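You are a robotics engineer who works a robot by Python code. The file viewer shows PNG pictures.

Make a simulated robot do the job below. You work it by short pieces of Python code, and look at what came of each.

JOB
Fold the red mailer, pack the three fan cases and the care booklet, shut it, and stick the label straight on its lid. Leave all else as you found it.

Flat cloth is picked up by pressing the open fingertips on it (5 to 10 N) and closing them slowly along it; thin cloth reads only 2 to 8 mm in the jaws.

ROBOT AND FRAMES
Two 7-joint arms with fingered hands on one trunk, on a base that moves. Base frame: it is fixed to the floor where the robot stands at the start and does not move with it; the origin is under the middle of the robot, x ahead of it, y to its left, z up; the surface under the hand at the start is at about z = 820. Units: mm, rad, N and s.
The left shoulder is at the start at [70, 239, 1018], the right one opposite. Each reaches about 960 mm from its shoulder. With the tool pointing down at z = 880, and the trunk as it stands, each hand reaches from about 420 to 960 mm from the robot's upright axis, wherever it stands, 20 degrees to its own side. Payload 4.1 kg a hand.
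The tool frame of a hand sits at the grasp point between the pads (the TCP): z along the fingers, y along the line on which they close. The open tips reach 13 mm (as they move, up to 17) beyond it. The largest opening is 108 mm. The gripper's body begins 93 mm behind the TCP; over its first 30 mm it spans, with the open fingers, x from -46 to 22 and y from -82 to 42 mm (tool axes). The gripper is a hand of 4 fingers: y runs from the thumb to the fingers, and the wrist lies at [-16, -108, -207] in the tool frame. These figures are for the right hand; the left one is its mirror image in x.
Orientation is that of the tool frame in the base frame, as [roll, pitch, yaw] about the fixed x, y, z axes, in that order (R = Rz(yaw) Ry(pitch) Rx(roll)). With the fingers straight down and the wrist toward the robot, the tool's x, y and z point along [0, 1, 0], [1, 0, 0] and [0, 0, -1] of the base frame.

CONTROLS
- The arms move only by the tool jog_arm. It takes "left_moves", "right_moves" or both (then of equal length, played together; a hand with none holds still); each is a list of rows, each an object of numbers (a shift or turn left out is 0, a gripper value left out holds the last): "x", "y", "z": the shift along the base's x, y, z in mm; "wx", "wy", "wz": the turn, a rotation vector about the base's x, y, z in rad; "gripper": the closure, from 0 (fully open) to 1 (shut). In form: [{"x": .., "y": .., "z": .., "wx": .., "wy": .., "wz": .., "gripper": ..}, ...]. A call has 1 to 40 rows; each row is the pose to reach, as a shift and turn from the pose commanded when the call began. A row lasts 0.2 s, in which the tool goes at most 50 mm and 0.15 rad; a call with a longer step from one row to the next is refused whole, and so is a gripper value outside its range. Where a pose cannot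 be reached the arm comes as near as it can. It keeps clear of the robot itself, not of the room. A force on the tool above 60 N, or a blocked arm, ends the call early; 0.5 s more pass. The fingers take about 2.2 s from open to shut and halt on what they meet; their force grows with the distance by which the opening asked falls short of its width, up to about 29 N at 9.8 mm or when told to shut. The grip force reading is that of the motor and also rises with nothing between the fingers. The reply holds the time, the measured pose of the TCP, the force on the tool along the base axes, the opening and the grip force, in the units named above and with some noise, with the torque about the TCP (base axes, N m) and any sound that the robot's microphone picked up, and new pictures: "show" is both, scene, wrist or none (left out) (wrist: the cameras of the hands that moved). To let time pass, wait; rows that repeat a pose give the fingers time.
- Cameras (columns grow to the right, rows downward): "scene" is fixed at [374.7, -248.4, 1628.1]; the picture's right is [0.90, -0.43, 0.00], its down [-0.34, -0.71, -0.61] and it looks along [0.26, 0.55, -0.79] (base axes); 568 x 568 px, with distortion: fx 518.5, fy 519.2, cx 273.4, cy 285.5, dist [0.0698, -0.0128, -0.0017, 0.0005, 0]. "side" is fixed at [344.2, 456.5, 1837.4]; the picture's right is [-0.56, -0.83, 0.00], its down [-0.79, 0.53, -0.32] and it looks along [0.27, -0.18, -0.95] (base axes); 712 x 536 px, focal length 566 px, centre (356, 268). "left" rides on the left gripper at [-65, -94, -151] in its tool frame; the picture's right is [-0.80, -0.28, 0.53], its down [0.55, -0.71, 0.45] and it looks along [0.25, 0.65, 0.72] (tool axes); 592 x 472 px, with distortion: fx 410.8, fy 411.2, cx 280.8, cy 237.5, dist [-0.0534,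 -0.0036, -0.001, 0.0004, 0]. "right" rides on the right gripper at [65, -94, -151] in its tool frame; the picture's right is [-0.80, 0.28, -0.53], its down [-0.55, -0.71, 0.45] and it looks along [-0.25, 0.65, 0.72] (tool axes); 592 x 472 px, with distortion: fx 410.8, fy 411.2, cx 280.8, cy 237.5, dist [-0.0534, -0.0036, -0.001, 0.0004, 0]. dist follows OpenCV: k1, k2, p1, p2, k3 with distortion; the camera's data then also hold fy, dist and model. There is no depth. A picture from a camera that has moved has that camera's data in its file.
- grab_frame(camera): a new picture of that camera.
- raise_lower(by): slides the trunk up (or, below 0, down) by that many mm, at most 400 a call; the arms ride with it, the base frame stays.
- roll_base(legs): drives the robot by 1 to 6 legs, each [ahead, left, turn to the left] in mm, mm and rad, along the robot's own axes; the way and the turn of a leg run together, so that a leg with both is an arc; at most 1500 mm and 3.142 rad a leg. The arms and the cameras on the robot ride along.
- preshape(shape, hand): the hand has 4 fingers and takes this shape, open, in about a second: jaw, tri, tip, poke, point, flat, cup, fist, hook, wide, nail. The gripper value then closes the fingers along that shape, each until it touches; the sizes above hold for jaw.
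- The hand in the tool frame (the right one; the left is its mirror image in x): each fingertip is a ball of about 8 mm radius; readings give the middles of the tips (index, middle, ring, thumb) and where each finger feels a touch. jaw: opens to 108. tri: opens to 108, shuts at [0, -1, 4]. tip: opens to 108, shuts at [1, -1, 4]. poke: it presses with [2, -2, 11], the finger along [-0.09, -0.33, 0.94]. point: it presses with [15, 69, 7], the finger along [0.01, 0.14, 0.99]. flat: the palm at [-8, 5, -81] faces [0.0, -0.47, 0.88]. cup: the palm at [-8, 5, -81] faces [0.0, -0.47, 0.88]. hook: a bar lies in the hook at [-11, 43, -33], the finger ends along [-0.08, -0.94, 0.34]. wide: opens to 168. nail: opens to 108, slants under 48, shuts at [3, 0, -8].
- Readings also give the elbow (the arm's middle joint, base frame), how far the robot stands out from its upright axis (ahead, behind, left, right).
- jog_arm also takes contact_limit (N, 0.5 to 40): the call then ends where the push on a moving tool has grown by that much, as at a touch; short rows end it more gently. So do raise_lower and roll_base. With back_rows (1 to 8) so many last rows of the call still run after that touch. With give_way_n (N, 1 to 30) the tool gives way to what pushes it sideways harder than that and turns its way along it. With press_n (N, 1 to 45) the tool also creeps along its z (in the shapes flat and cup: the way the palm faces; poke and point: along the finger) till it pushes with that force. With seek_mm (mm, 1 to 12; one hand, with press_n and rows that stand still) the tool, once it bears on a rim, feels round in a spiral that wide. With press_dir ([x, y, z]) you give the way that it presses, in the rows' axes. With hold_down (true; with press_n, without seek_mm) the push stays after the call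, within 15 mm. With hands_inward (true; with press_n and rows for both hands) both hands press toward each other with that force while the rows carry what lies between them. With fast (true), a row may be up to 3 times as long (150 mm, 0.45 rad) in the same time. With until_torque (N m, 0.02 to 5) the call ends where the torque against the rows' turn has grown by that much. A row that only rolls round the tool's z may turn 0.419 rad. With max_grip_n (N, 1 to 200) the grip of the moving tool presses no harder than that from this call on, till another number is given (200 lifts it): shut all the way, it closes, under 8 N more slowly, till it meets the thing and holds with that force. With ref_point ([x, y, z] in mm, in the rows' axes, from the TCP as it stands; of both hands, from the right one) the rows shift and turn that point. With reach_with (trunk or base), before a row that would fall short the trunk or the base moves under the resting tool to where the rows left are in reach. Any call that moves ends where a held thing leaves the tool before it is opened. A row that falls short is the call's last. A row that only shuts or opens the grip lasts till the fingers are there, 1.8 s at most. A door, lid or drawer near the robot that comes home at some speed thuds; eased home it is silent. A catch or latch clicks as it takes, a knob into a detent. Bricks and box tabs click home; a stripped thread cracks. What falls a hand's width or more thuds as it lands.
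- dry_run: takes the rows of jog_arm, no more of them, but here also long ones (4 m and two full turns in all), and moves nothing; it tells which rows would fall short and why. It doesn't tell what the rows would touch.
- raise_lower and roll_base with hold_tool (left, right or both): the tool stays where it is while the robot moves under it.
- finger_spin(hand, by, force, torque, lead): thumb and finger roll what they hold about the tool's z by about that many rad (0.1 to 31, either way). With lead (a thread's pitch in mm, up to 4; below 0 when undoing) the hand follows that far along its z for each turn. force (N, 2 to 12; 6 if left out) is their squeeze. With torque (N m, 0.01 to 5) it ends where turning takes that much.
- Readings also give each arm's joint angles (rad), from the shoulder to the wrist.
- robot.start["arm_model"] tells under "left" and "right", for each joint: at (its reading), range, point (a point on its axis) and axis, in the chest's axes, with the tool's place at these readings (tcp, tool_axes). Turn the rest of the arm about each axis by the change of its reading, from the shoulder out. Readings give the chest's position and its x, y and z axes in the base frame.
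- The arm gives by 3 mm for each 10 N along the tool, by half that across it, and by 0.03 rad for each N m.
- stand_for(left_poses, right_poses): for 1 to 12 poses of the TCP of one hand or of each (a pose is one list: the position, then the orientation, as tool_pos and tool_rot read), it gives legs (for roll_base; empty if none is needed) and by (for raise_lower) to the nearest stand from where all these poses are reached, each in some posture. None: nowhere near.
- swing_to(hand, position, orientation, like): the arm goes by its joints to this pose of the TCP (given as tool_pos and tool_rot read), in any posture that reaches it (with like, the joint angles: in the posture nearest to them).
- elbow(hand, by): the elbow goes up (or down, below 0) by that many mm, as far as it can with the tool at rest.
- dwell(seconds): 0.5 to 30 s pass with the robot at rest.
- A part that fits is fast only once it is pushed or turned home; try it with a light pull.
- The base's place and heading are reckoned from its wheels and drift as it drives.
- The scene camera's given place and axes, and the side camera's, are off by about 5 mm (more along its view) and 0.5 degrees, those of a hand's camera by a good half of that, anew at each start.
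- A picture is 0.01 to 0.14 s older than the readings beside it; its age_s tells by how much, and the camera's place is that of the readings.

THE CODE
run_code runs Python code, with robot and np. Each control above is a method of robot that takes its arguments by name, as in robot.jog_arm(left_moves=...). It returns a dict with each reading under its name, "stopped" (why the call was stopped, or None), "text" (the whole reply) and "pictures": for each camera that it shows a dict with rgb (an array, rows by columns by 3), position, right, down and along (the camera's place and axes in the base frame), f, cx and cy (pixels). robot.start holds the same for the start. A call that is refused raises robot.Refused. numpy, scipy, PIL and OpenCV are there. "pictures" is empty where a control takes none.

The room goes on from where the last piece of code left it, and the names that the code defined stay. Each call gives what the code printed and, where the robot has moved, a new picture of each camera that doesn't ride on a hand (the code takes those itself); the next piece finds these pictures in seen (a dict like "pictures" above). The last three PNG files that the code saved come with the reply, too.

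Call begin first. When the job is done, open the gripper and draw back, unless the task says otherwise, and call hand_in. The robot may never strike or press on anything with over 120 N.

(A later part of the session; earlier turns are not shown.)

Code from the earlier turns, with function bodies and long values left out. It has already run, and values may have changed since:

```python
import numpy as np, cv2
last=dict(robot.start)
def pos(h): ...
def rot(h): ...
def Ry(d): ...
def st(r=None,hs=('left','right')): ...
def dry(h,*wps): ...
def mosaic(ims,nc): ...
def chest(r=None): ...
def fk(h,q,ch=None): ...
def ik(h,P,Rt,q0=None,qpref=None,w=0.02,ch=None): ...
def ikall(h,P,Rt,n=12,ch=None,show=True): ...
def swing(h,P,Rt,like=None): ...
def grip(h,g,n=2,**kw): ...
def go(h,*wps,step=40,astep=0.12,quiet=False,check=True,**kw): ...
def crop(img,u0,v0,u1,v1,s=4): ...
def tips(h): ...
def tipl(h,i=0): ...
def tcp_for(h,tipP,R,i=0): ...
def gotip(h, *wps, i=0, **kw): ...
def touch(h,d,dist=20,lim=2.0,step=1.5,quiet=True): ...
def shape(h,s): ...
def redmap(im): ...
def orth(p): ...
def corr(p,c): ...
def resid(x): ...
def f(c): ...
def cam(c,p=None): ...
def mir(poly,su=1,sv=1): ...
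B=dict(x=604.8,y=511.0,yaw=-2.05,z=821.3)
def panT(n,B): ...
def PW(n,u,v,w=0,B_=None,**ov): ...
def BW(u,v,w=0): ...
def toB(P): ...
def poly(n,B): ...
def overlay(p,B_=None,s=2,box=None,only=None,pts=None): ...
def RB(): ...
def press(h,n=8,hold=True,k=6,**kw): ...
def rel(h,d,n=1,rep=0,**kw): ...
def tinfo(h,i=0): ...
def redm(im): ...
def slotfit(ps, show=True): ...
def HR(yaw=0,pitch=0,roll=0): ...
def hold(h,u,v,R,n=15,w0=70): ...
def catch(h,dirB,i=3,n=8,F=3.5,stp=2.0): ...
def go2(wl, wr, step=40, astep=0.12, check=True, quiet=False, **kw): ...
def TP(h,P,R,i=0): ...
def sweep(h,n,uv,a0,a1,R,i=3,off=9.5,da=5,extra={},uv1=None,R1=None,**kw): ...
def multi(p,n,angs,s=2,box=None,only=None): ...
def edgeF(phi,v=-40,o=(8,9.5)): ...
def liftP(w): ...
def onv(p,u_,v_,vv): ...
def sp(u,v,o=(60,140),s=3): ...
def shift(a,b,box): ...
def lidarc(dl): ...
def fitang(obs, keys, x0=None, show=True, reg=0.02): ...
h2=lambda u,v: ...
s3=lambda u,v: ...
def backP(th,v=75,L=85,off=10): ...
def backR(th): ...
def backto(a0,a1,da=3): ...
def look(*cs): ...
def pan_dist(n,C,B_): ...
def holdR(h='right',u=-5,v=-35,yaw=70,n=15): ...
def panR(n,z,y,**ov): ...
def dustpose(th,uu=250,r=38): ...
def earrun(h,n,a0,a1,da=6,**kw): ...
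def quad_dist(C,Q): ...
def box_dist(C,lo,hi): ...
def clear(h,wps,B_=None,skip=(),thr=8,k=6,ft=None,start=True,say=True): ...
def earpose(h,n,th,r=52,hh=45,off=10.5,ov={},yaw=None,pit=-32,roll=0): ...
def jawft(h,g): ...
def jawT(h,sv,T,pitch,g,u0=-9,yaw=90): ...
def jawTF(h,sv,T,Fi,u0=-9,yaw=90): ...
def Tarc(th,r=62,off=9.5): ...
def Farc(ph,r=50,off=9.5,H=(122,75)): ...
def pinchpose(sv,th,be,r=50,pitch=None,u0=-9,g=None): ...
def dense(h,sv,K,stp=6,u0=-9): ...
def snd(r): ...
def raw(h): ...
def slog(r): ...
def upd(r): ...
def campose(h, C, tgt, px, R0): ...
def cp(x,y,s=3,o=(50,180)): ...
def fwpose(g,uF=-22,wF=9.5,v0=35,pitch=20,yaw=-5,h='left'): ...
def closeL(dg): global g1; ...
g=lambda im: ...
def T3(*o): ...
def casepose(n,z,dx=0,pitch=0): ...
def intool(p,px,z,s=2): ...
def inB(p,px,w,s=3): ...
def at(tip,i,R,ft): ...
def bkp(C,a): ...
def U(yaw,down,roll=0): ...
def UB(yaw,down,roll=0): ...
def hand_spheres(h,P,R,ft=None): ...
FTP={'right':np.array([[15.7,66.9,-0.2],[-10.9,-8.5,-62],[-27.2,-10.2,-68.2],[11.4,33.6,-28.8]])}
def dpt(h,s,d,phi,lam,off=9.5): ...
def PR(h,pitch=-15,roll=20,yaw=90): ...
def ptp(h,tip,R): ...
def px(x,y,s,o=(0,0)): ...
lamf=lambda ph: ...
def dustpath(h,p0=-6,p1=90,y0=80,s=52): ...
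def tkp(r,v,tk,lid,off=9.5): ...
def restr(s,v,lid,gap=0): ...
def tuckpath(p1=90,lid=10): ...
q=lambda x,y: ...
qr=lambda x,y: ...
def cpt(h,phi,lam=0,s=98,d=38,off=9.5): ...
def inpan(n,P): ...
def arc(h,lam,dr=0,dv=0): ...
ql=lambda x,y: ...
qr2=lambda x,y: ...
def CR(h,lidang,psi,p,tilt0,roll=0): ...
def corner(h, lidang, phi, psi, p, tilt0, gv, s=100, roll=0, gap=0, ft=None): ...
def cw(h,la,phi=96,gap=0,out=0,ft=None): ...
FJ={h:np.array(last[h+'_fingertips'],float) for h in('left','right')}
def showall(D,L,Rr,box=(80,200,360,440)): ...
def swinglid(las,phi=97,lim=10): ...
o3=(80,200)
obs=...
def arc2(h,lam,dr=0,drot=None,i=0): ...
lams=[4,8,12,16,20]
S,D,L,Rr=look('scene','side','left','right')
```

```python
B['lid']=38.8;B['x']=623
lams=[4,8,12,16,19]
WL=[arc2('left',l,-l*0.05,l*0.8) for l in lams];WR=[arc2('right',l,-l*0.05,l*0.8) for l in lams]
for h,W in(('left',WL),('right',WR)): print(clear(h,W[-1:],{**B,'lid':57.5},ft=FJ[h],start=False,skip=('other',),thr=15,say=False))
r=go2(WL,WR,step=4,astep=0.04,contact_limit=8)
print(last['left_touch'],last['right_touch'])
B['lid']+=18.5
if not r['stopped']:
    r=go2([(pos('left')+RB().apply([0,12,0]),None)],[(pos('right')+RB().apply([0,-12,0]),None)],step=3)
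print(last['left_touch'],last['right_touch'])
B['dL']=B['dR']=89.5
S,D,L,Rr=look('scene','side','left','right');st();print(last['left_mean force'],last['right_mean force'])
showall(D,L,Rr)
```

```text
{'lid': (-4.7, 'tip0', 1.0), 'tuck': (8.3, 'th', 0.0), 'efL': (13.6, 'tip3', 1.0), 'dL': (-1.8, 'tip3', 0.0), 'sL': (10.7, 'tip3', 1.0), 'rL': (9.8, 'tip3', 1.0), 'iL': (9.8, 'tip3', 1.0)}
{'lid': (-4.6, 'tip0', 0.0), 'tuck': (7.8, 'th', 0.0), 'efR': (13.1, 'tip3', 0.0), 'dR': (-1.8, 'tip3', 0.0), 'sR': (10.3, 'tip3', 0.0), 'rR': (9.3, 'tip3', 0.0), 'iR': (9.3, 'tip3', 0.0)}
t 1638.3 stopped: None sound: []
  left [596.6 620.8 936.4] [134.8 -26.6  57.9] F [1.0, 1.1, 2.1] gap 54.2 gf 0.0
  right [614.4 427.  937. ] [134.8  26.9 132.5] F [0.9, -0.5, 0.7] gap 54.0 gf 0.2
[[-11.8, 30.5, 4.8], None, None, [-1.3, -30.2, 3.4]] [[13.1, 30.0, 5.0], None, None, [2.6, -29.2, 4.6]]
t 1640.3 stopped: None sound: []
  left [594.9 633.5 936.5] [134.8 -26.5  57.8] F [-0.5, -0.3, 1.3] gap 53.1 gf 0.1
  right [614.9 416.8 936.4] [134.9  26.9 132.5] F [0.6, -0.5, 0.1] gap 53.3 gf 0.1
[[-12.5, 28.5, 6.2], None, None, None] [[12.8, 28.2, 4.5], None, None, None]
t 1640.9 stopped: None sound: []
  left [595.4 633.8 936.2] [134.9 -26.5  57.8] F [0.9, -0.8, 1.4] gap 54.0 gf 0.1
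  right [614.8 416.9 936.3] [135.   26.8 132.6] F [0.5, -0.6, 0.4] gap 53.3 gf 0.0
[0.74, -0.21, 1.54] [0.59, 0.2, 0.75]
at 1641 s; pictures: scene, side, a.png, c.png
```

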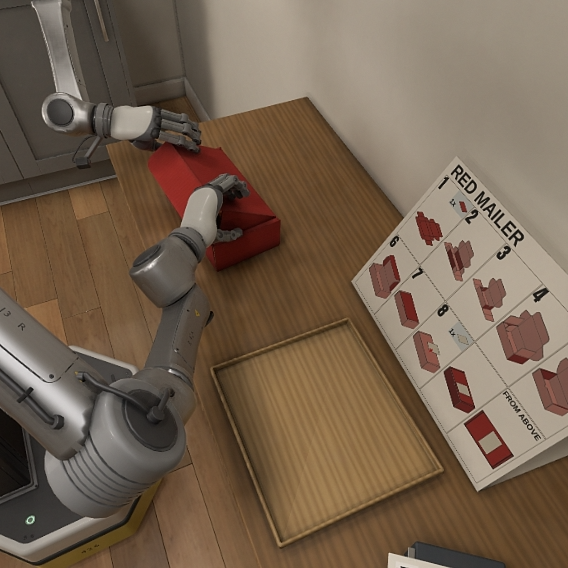

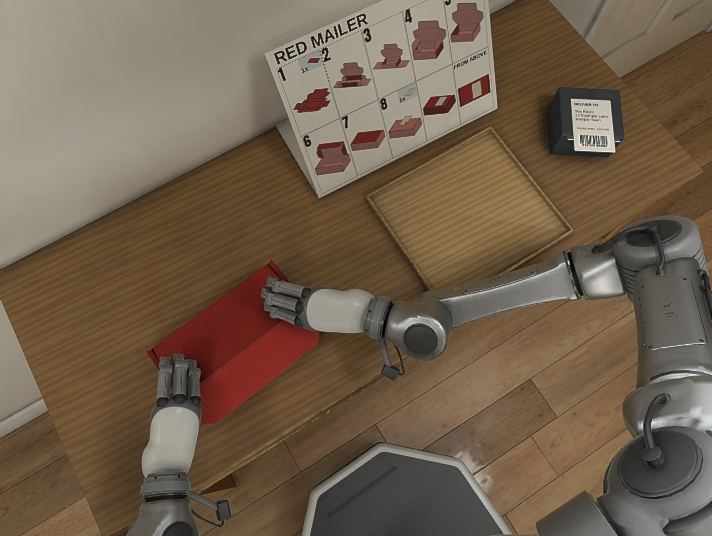

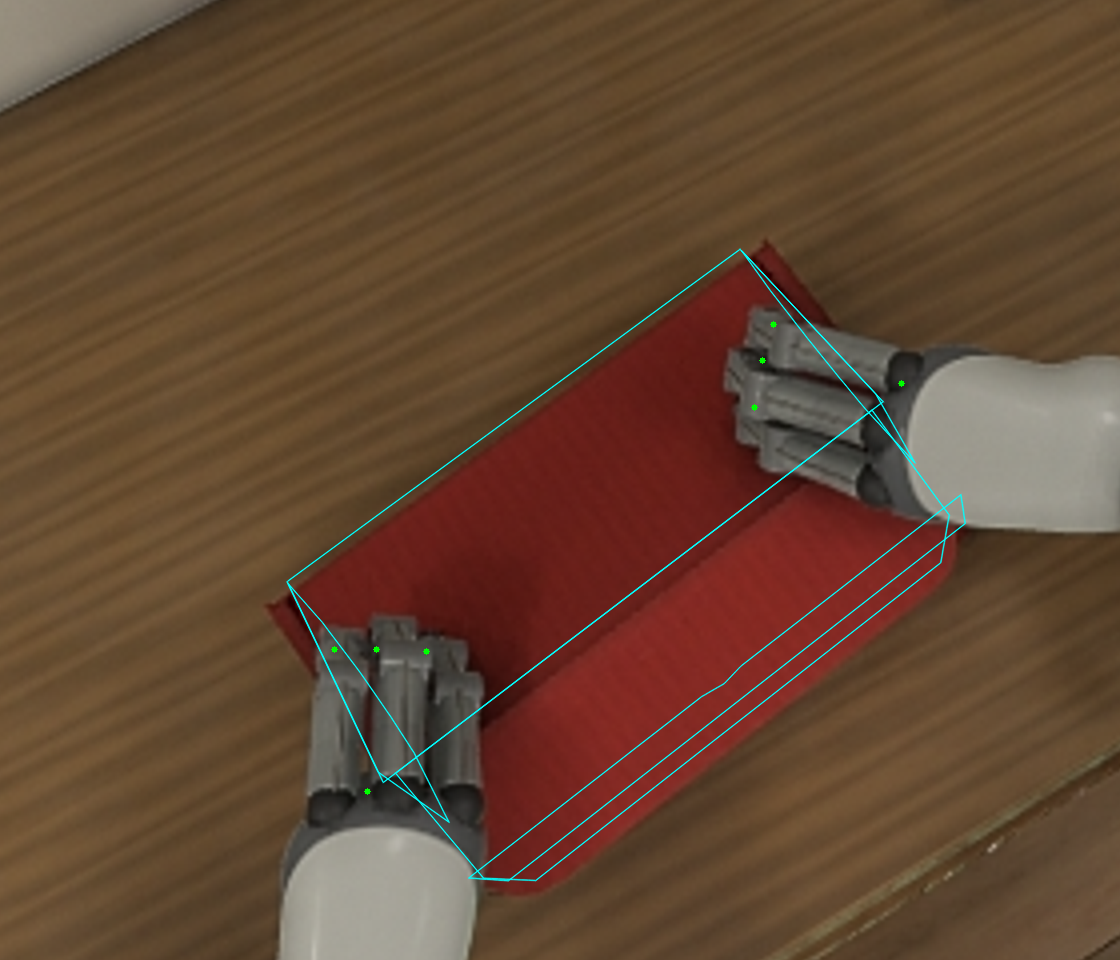

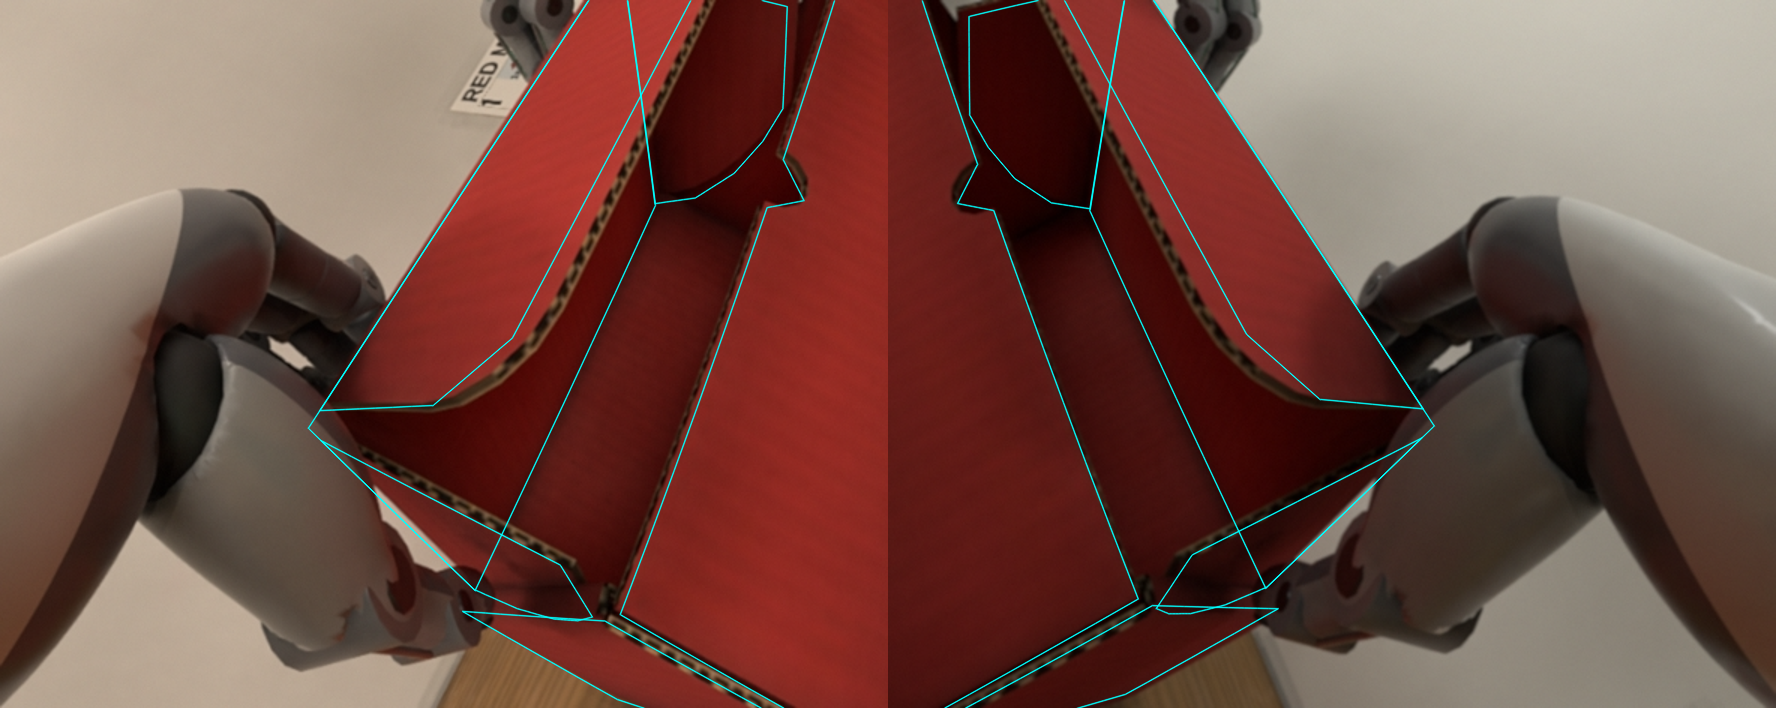

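```python
obs=[(L,'dL',255,181,q(573,560)),(L,'front',-144.5,125.5,q(613,621)),(L,'front',-135,0,q(806,185)),(L,'tuck',351.5,98,q(528,350)),(L,'lid',144.5,-117.5,q(660,203)),
(Rr,'dR',255,-181,qr(1177,556)),(Rr,'front',-144.5,-125.5,qr(1147,607)),(Rr,'front',-135,0,qr(953,190)),(Rr,'dL',255,181,qr(958,8)),(Rr,'tuck',351.5,-98,qr(1213,345)),
(S,'floor',-72.5,-127.5,(218,270)),(S,'floor',72.5,-127.5,(280,244))]
fitang(obs[:-2],['x','y','yaw','lid','tuck'])
def lidpt(s,v,la=None,off=9.5): return PW('lid',144.5+s,v,-off,lid=B['lid'] if la is None else la)
Rh=PR('right',-20,0,82)
n_l=(lidpt(0,0,off=1)-lidpt(0,0,off=0));print(n_l)
W1=(pos('right')+n_l*25+RB().apply([0,-25,0]),rot('right'));W2=(pos('right')+n_l*45+RB().apply([0,-70,30]),rot('right'))
W3=ptp('right',lidpt(55,-15,off=60),Rh);W4=ptp('right',lidpt(55,-15,off=17),Rh)
clear('right',[W1,W2],ft=FJ['right']);clear('right',[W2,W3,W4],ft=FTP['right'],start=False)
dry('right',W1,W2,W3,W4,ptp('right',lidpt(55,-15,la=91),Rh))
print(clear('right',[ptp('right',lidpt(55,-15,la=91),Rh)],{**B,'lid':91,'tuck':90},ft=FTP['right'],start=False,skip=('other',),say=False,thr=15))
```

```text
{'x': 620.15, 'y': 526.03, 'yaw': 5.29, 'lid': 58.31, 'tuck': 64.76} [ 0.3  6.6  8.6  3.5  2.9  6.5 10.9  0.4  2.1  0.1  1.5  0.6 10.   6.6  1.5  4.3  0.6  2.5  1.4  0.7]
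[0.53735422 0.04975425 0.84188774]
clear right {'lid': (-2.5, 'tip0', 0.0), 'dR': (6.1, 'tip3', 0.0)}
clear right {'lid': (4.4, 'thk', 2.0)}
every row is in reach
right fingertips at the last pose, as now bent (base frame): [[644.0, 482.0, 889.0], [663.0, 482.0, 889.0], [680.0, 480.0, 893.0], [653.0, 416.0, 866.0]]
{'lid': (0.0, 'tip0', 0.0), 'dR': (14.0, 'thk', 1.0)}
at 1641 s; pictures: scene, side
```

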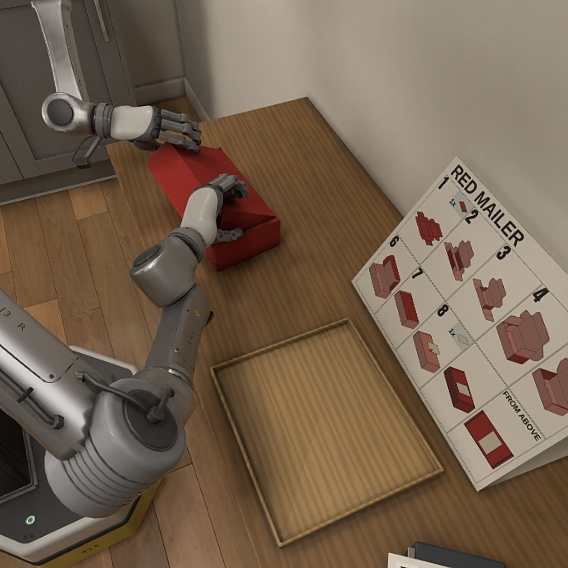

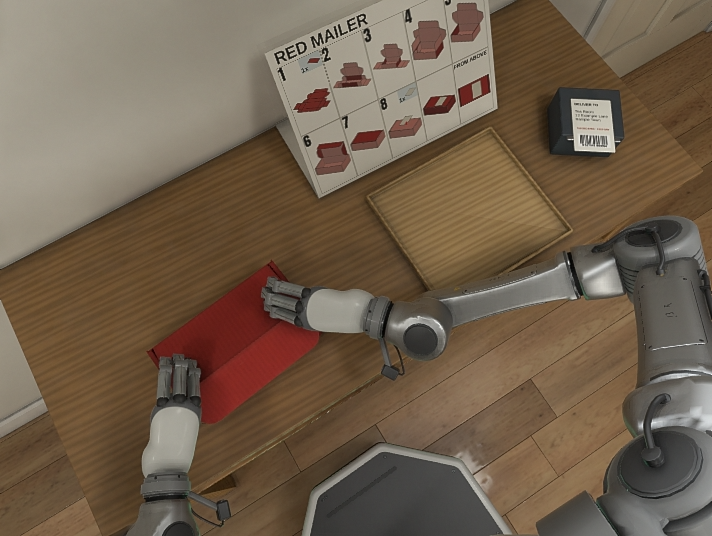

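```python
for p_,ro,ya in[(-8,0,85),(-8,15,85),(-8,-15,85),(-12,15,88),(-12,-15,88),(-5,-15,88)]:
    R_=PR('right',p_,ro,ya)
    w=ptp('right',lidpt(55,-15),R_)
    print(p_,ro,ya,toB(BW(0,0,0)+R_.apply([0,0.14,1])).round(2),clear('right',[w],ft=FTP['right'],start=False,say=False,thr=25,skip=('lid',)),
      np.sort((pan_dist('lid',hand_spheres('right',*w,FTP['right'])[0],B)-hand_spheres('right',*w,FTP['right'])[1]))[:5].round(0))
```

```text
-8 0 85 [ 0.02  0.28 -0.97] {'dR': (23.4, 'thk', 0.0)} [ 0. 12. 13. 20. 24.]
-8 15 85 [-0.23  0.29 -0.94] {} [ 0. 13. 16. 23. 27.]
-8 -15 85 [ 0.28  0.25 -0.94] {'dR': (20.7, 'thk', 0.0)} [ 0.  8. 10. 16. 20.]
-12 15 88 [-0.25  0.35 -0.92] {'dR': (22.8, 'thk', 0.0)} [ 0. 13. 14. 21. 27.]
-12 -15 88 [ 0.27  0.33 -0.92] {'dR': (17.8, 'thk', 1.0)} [ 0.  6.  9. 15. 18.]
-5 -15 88 [ 0.27  0.21 -0.95] {} [ 0. 10. 14. 19. 20.]
at 1641 s; pictures: none, as the robot has not moved
```

```python
Rh=PR('right',-8,12,82)
W3=ptp('right',lidpt(55,-15,off=60),Rh);W4=ptp('right',lidpt(55,-15,off=17),Rh)
clear('right',[W2,W3,W4],ft=FTP['right'],start=False)
dry('right',W1,W2,W3,W4,ptp('right',lidpt(55,-15,la=91),Rh))
r=go('right',W1,W2,step=12)
print(last['left_touch'])
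shape('right','point')
r=go('right',W3,step=20,astep=0.09)
S,D,L,Rr=look('scene','side','left','right');st();print(last['left_mean force'],last['right_mean force'])
showall(D,L,Rr)
```

```text
clear right {'lid': (7.5, 'tip0', 2.0)}
every row is in reach
right fingertips at the last pose, as now bent (base frame): [[643.0, 480.0, 894.0], [662.0, 480.0, 890.0], [679.0, 480.0, 891.0], [652.0, 411.0, 883.0]]
t 1643.2 stopped: None sound: []
  right [ 645.7  349.  1003.8] [134.9  26.9 132.6] F [0.0, -0.5, 1.4] gap 53.2 gf 0.1
[[-11.6, 29.8, 4.5], None, None, None]
t 1648.8 stopped: None sound: []
  right [690.7 448.9 962. ] [171.5 -11.9 179.3] F [-0.1, 0.1, -0.4] gap 103.7 gf 0.1
t 1649.4 stopped: None sound: []
  left [595.2 634.  936.3] [134.8 -26.5  57.8] F [0.9, 0.5, 1.4] gap 53.8 gf 0.1
  right [690.9 449.1 961.7] [171.7 -11.9 179.2] F [0.4, -0.3, -0.1] gap 103.7 gf 0.1
[1.01, 0.22, 1.79] [-0.04, 0.46, -0.01]
at 1649 s; pictures: scene, side, a.png, c.png
```

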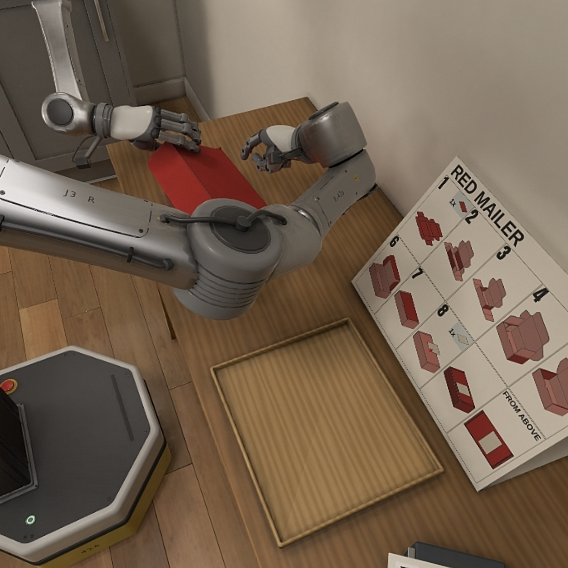

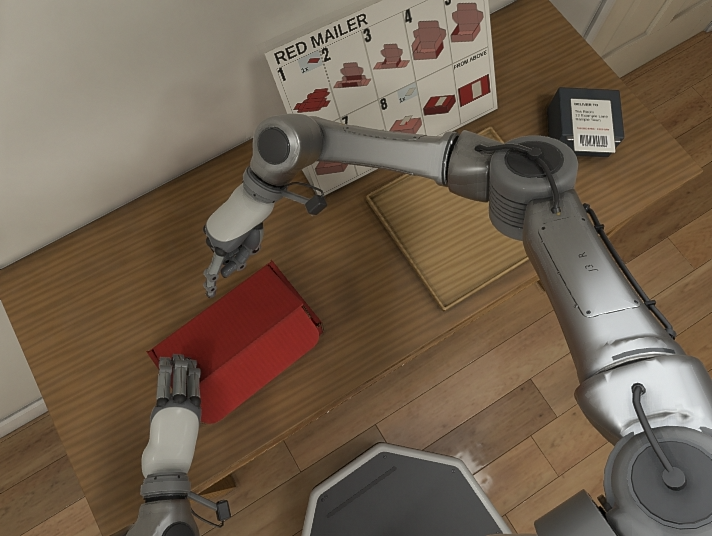

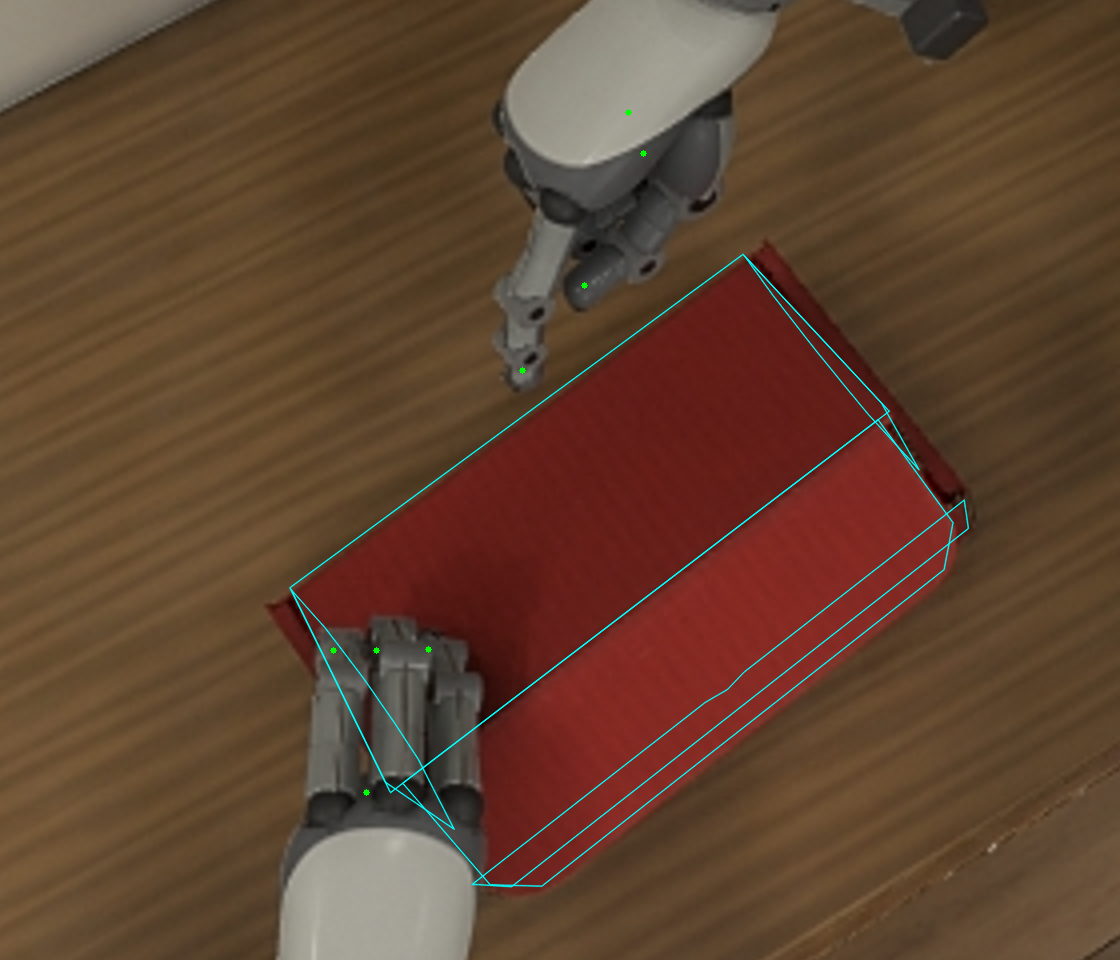

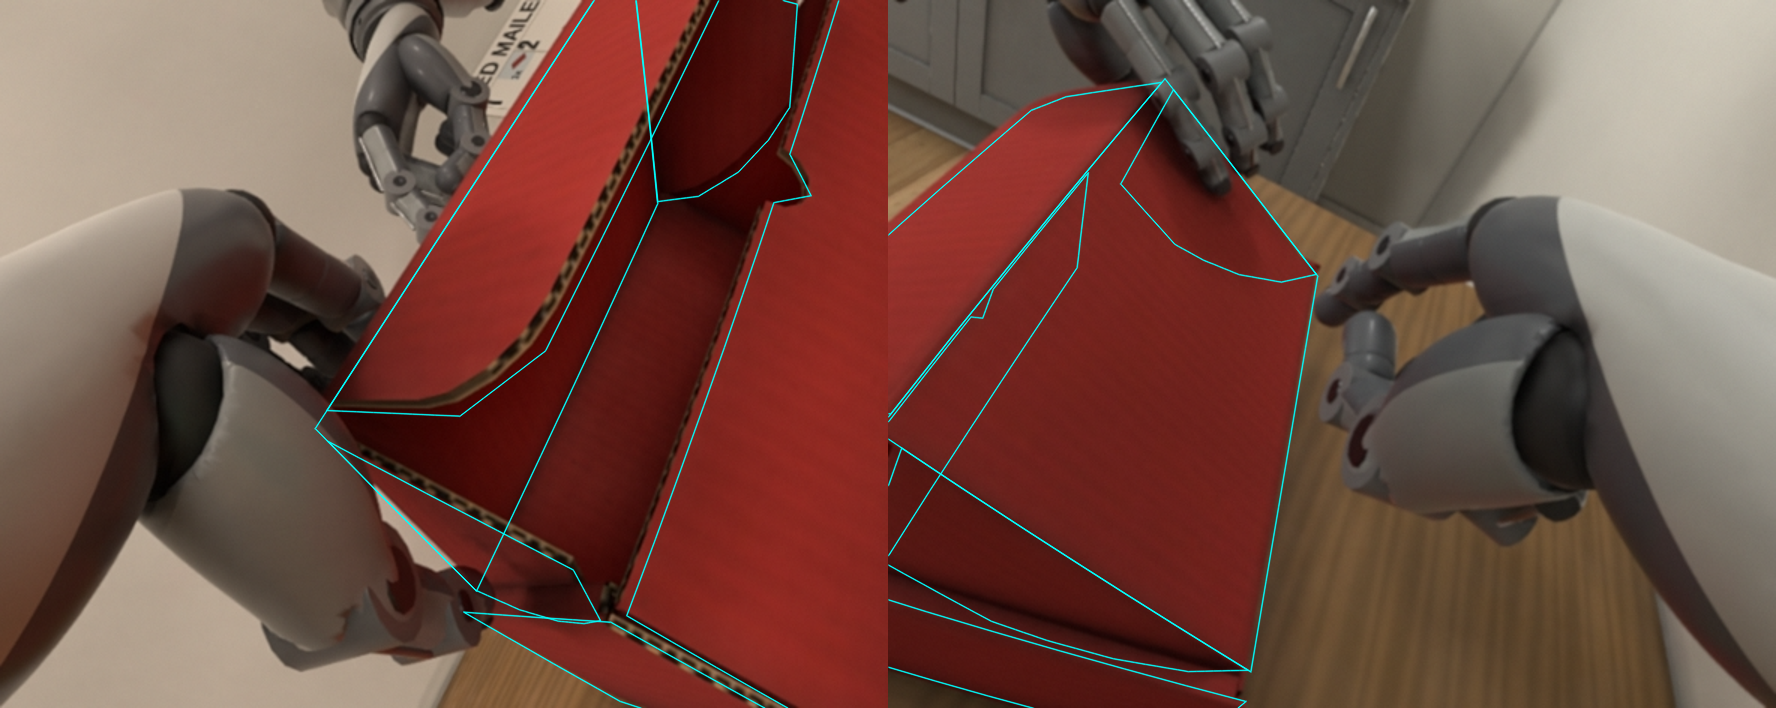

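```python
B['tuck']=62;B['lid']=57.7;B['front']=88
r=go('right',ptp('right',lidpt(55,-15,off=16),Rh),step=10,contact_limit=2,quiet=True)
r=touch('right',-n_l,12,lim=1.5,step=1.0);print(r['stopped'],last['right_touch'],(inpan('lid',tips('right')[0])-[144.5,0,0]).round(1))
r=rel('right',-n_l*1.0,2,1);upd(robot.dwell(seconds=0.6));print(last['right_touch'],last['left_touch'],last['left_mean force'],last['right_mean force'])
WL1=(pos('left')+n_l*20+RB().apply([0,20,0]),rot('left'));WL2=(pos('left')+n_l*35+RB().apply([-20,75,35]),rot('left'))
clear('left',[WL1,WL2],ft=FJ['left'])
r=go('left',WL1,WL2,step=12)
shape('left','point')
S,D,L,Rr=look('scene','side','left','right');st();print(last['left_mean force'],last['right_mean force'],last['right_touch'],(inpan('lid',tips('right')[0])-[144.5,0,0]).round(1))
showall(D,L,Rr)
```

```text
stopped in row 12 (right hand): the force on the tool changed by as much as was asked; the commanded pose now lies on the row's line, as far along as the tool got [[17.0, 67.6, 6.0], None, None, None] [ 55.1 -14.3  -7.1]
[[16.3, 68.3, 5.5], None, None, None] [[-12.3, 29.0, 5.4], None, None, None] [0.25, 0.33, 0.89] [1.2, 0.0, 2.23]
clear left {'lid': (-4.5, 'tip0', 0.0), 'dL': (7.2, 'tip3', 0.0)}
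t 1658.7 stopped: None sound: []
  left [ 586.9  707.8 1001. ] [134.9 -26.5  57.8] F [0.5, -0.3, 0.5] gap 53.8 gf 0.0
t 1661.7 stopped: None sound: []
  left [ 587.2  707.4 1001. ] [134.9 -26.5  57.8] F [0.3, 1.0, 0.5] gap 103.5 gf 0.1
  right [661.9 448.  917. ] [171.7 -12.1 178.9] F [1.2, 0.4, 2.0] gap 0.0 gf 0.1
[-0.12, 0.11, 0.07] [1.29, 0.08, 2.01] [[17.6, 67.6, 5.8], None, None, None] [ 55.5 -13.2  -5.3]
at 1662 s; pictures: scene, side, a.png, c.png
```

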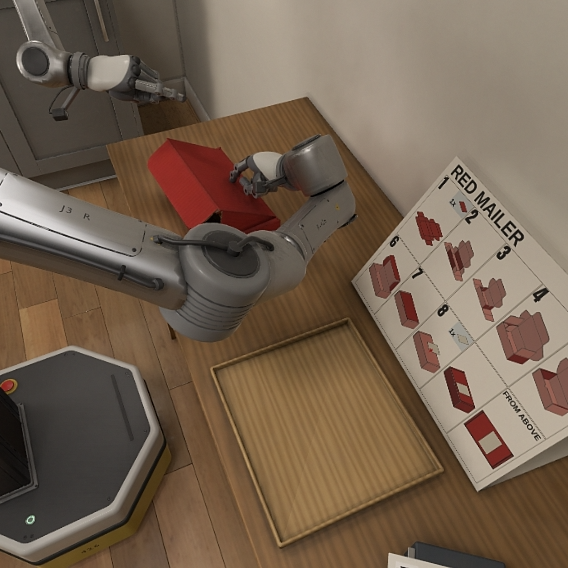

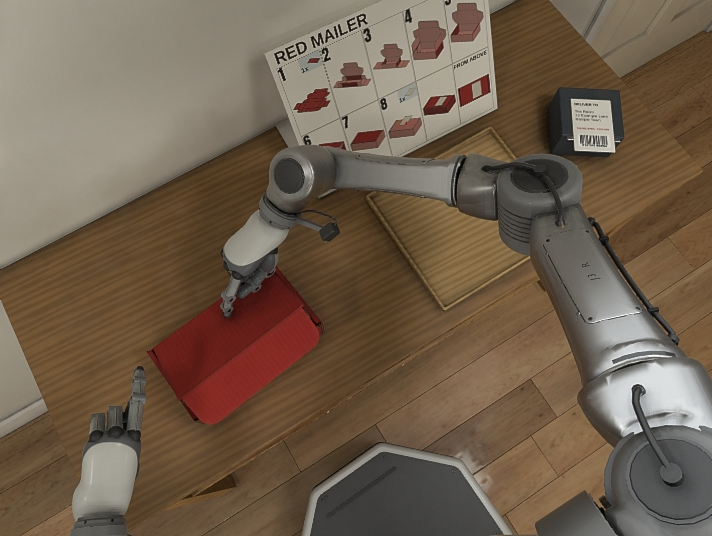

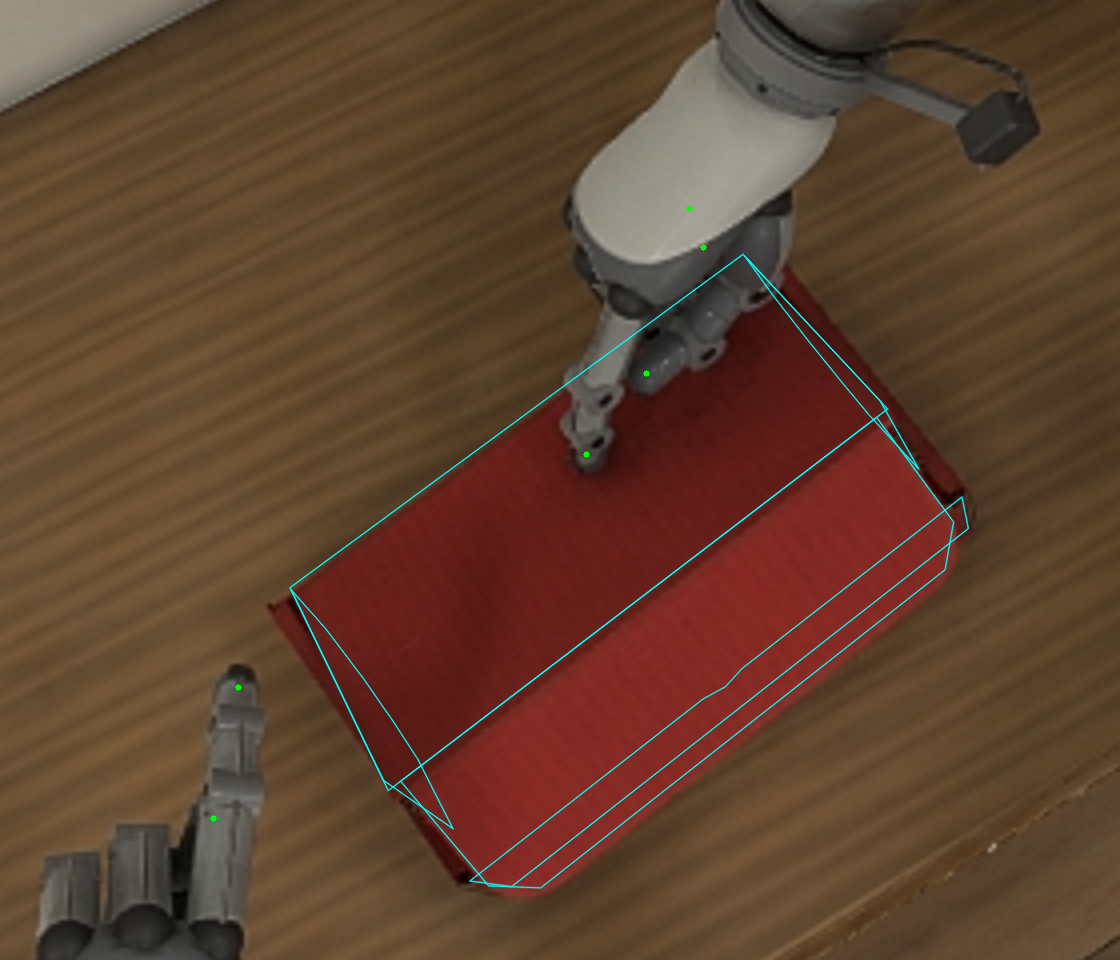

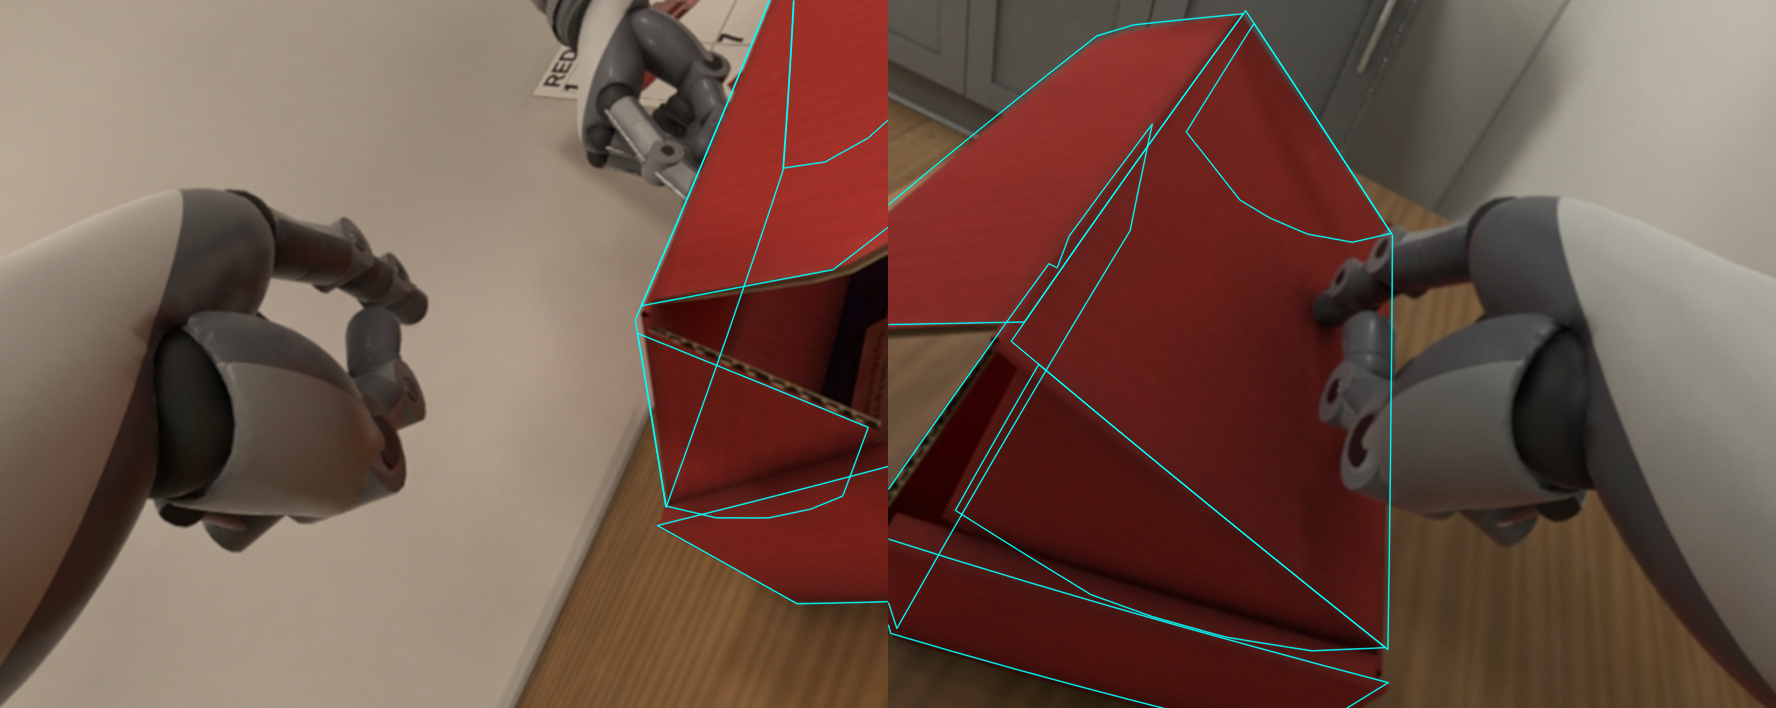

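```python
B['lid']=59.2
Rt=HR(-15,-40,0)
def tw(tk,la=None,r=46,off=9.0,v=0): return ptp('left',tkp(r,v,tk,B['lid'] if la is None else la,off),Rt)
Wa=(np.array([470,680,1010.]),HR(-25,-42,0));Wb=tw(60,off=60);Wc=tw(60,off=20)
clear('left',[Wa,Wb,Wc],ft=FTP['left'])
for tk,la in((80,59),(106,59),(104,64),(100,69)):
    print(tk,la,toB(tkp(46,0,tk,la,9)).round(1),toB(PW('tuck',351.5,0,-1.5,tuck=tk,lid=la)).round(1),clear('left',[tw(tk,la)],{**B,'lid':la,'tuck':tk},ft=FTP['left'],start=False,say=False,thr=15))
dry('left',Wa,Wb,Wc,tw(106),tw(100,69))
r=go('left',Wa,Wb,Wc,step=20,astep=0.09)
S,D,L,Rr=look('scene','side','left','right');st();print(last['left_mean force'],last['right_mean force'],last['right_touch'])
showall(D,L,Rr)
```

```text
clear left {}
80 59 [-83.5   0.  118.9] [-92.    0.   98.3] {'tuck': (-0.5, 'tip0', 1.0)}
106 59 [-67.3   0.  105.4] [-65.9   0.   83.1] {'tuck': (-0.5, 'tip0', 1.0)}
104 64 [-71.1   0.   93.7] [-68.5   0.   71.5] {'front': (13.7, 'tip0', 1.0), 'tuck': (-0.5, 'tip0', 0.0)}
100 69 [-75.4   0.   82.2] [-72.5  -0.   60.1] {'front': (4.2, 'tip0', 1.0), 'tuck': (-0.5, 'tip0', 0.0)}
every row is in reach
left fingertips at the last pose, as now bent (base frame): [[545.0, 520.0, 902.0], [455.0, 561.0, 900.0], [450.0, 579.0, 904.0], [503.0, 532.0, 903.0]]
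t 1666.5 stopped: None sound: []
  left [475.9 542.9 919.9] [140.1  -0.3  80.3] F [-0.4, 0.2, -1.2] gap 103.5 gf 0.1
t 1667.1 stopped: None sound: []
  left [475.8 542.9 920. ] [140.1  -0.3  80.3] F [-0.2, -0.3, -1.0] gap 103.5 gf 0.0
  right [663.1 446.4 917.2] [171.7 -12.1 178.9] F [0.7, 0.8, 2.0] gap 103.6 gf 0.1
[-0.06, 0.18, 0.1] [0.83, 0.55, 1.74] [[17.3, 66.6, 6.1], None, None, None]
at 1667 s; pictures: scene, side, a.png, c.png
```

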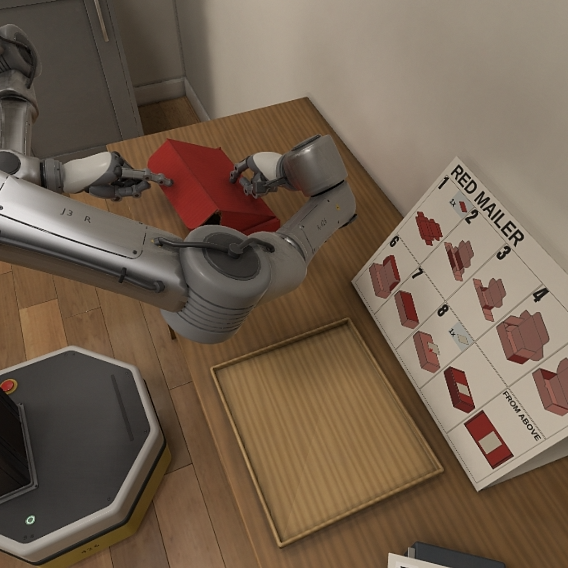

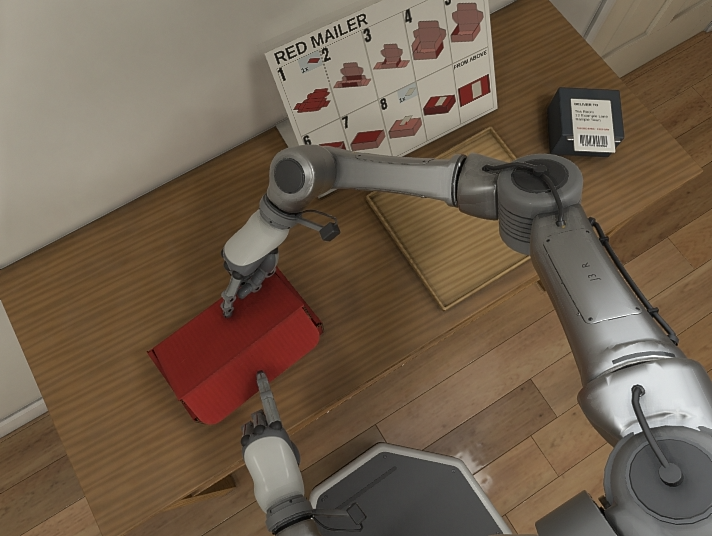

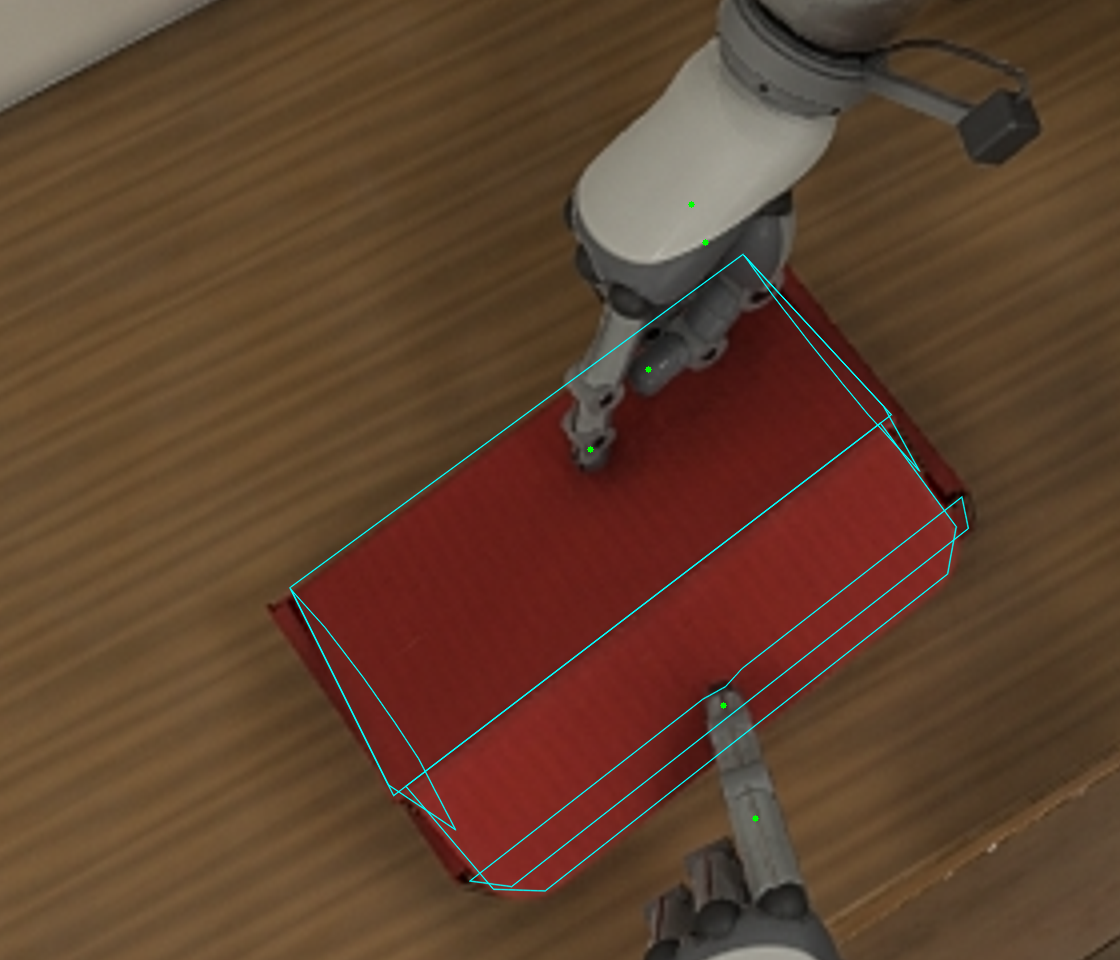

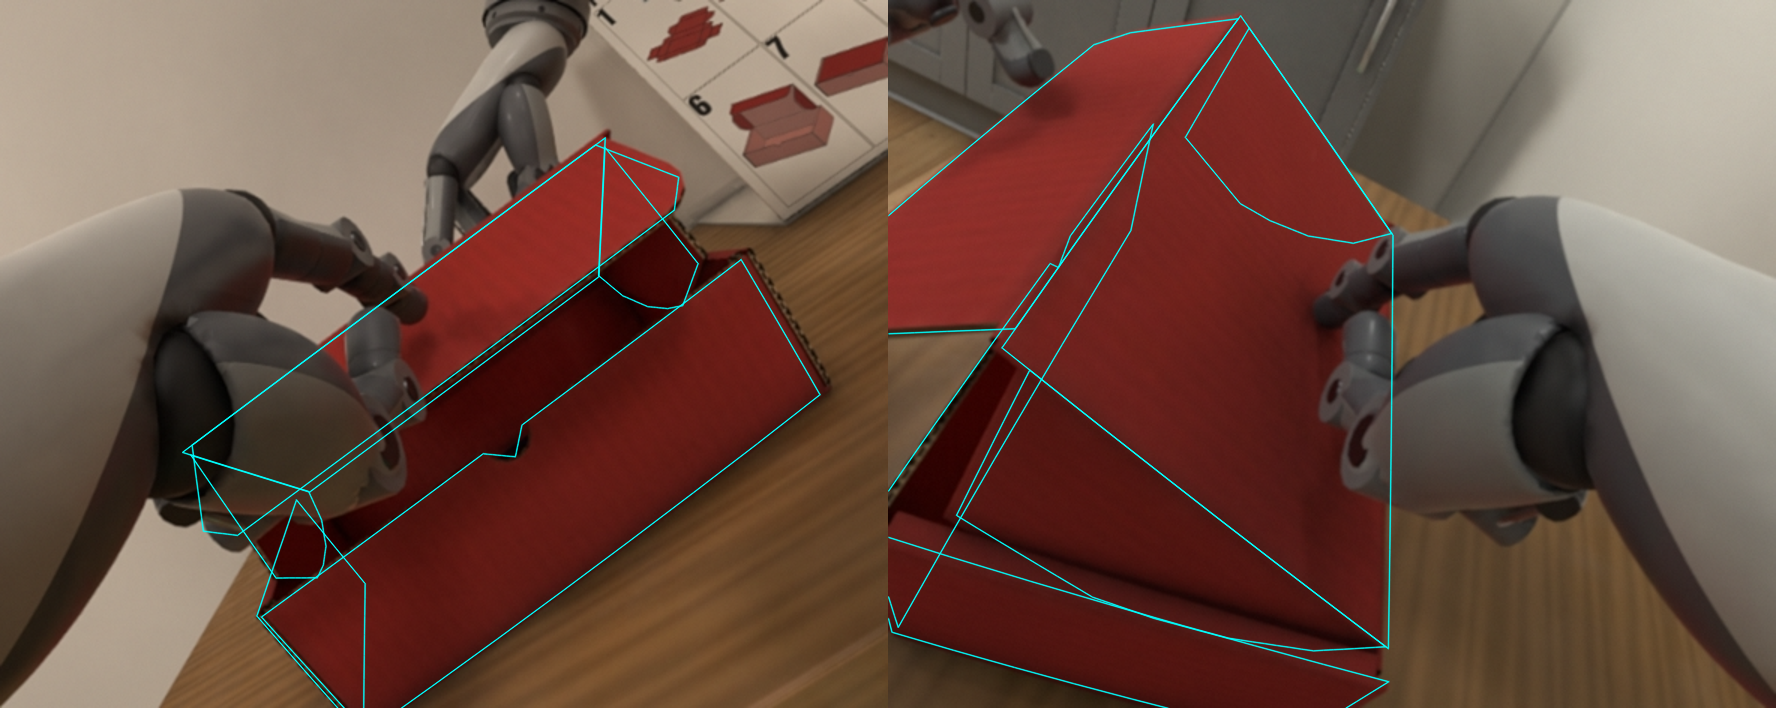

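```python
r=go('left',*[tw(t,59) for t in(58,64,70,76,82,88)],step=3,contact_limit=8)
B['tuck']=87
S,D,L,Rr=look('scene','side','left','right');st();print(last['left_mean force'],last['right_mean force'],last['left_touch'],last['right_touch'])
showall(D,L,Rr)
```

```text
t 1670.4 stopped: None sound: []
  left [491.7 541.6 892.7] [139.5   0.3  80.2] F [-2.8, -0.6, 1.8] gap 0.1 gf 0.0
t 1671.0 stopped: None sound: []
  left [491.7 541.4 892.8] [139.5   0.3  80.1] F [-2.0, 0.3, 1.8] gap 0.1 gf 0.0
  right [662.2 446.5 915.9] [171.8 -12.2 179. ] F [0.6, -1.4, 0.5] gap 0.1 gf 0.2
[-2.32, 0.07, 1.74] [0.78, 0.08, 0.91] [[-11.9, 74.3, 5.6], None, None, None] [[16.9, 65.9, 6.0], None, None, None]
at 1671 s; pictures: scene, side, a.png, c.png
```

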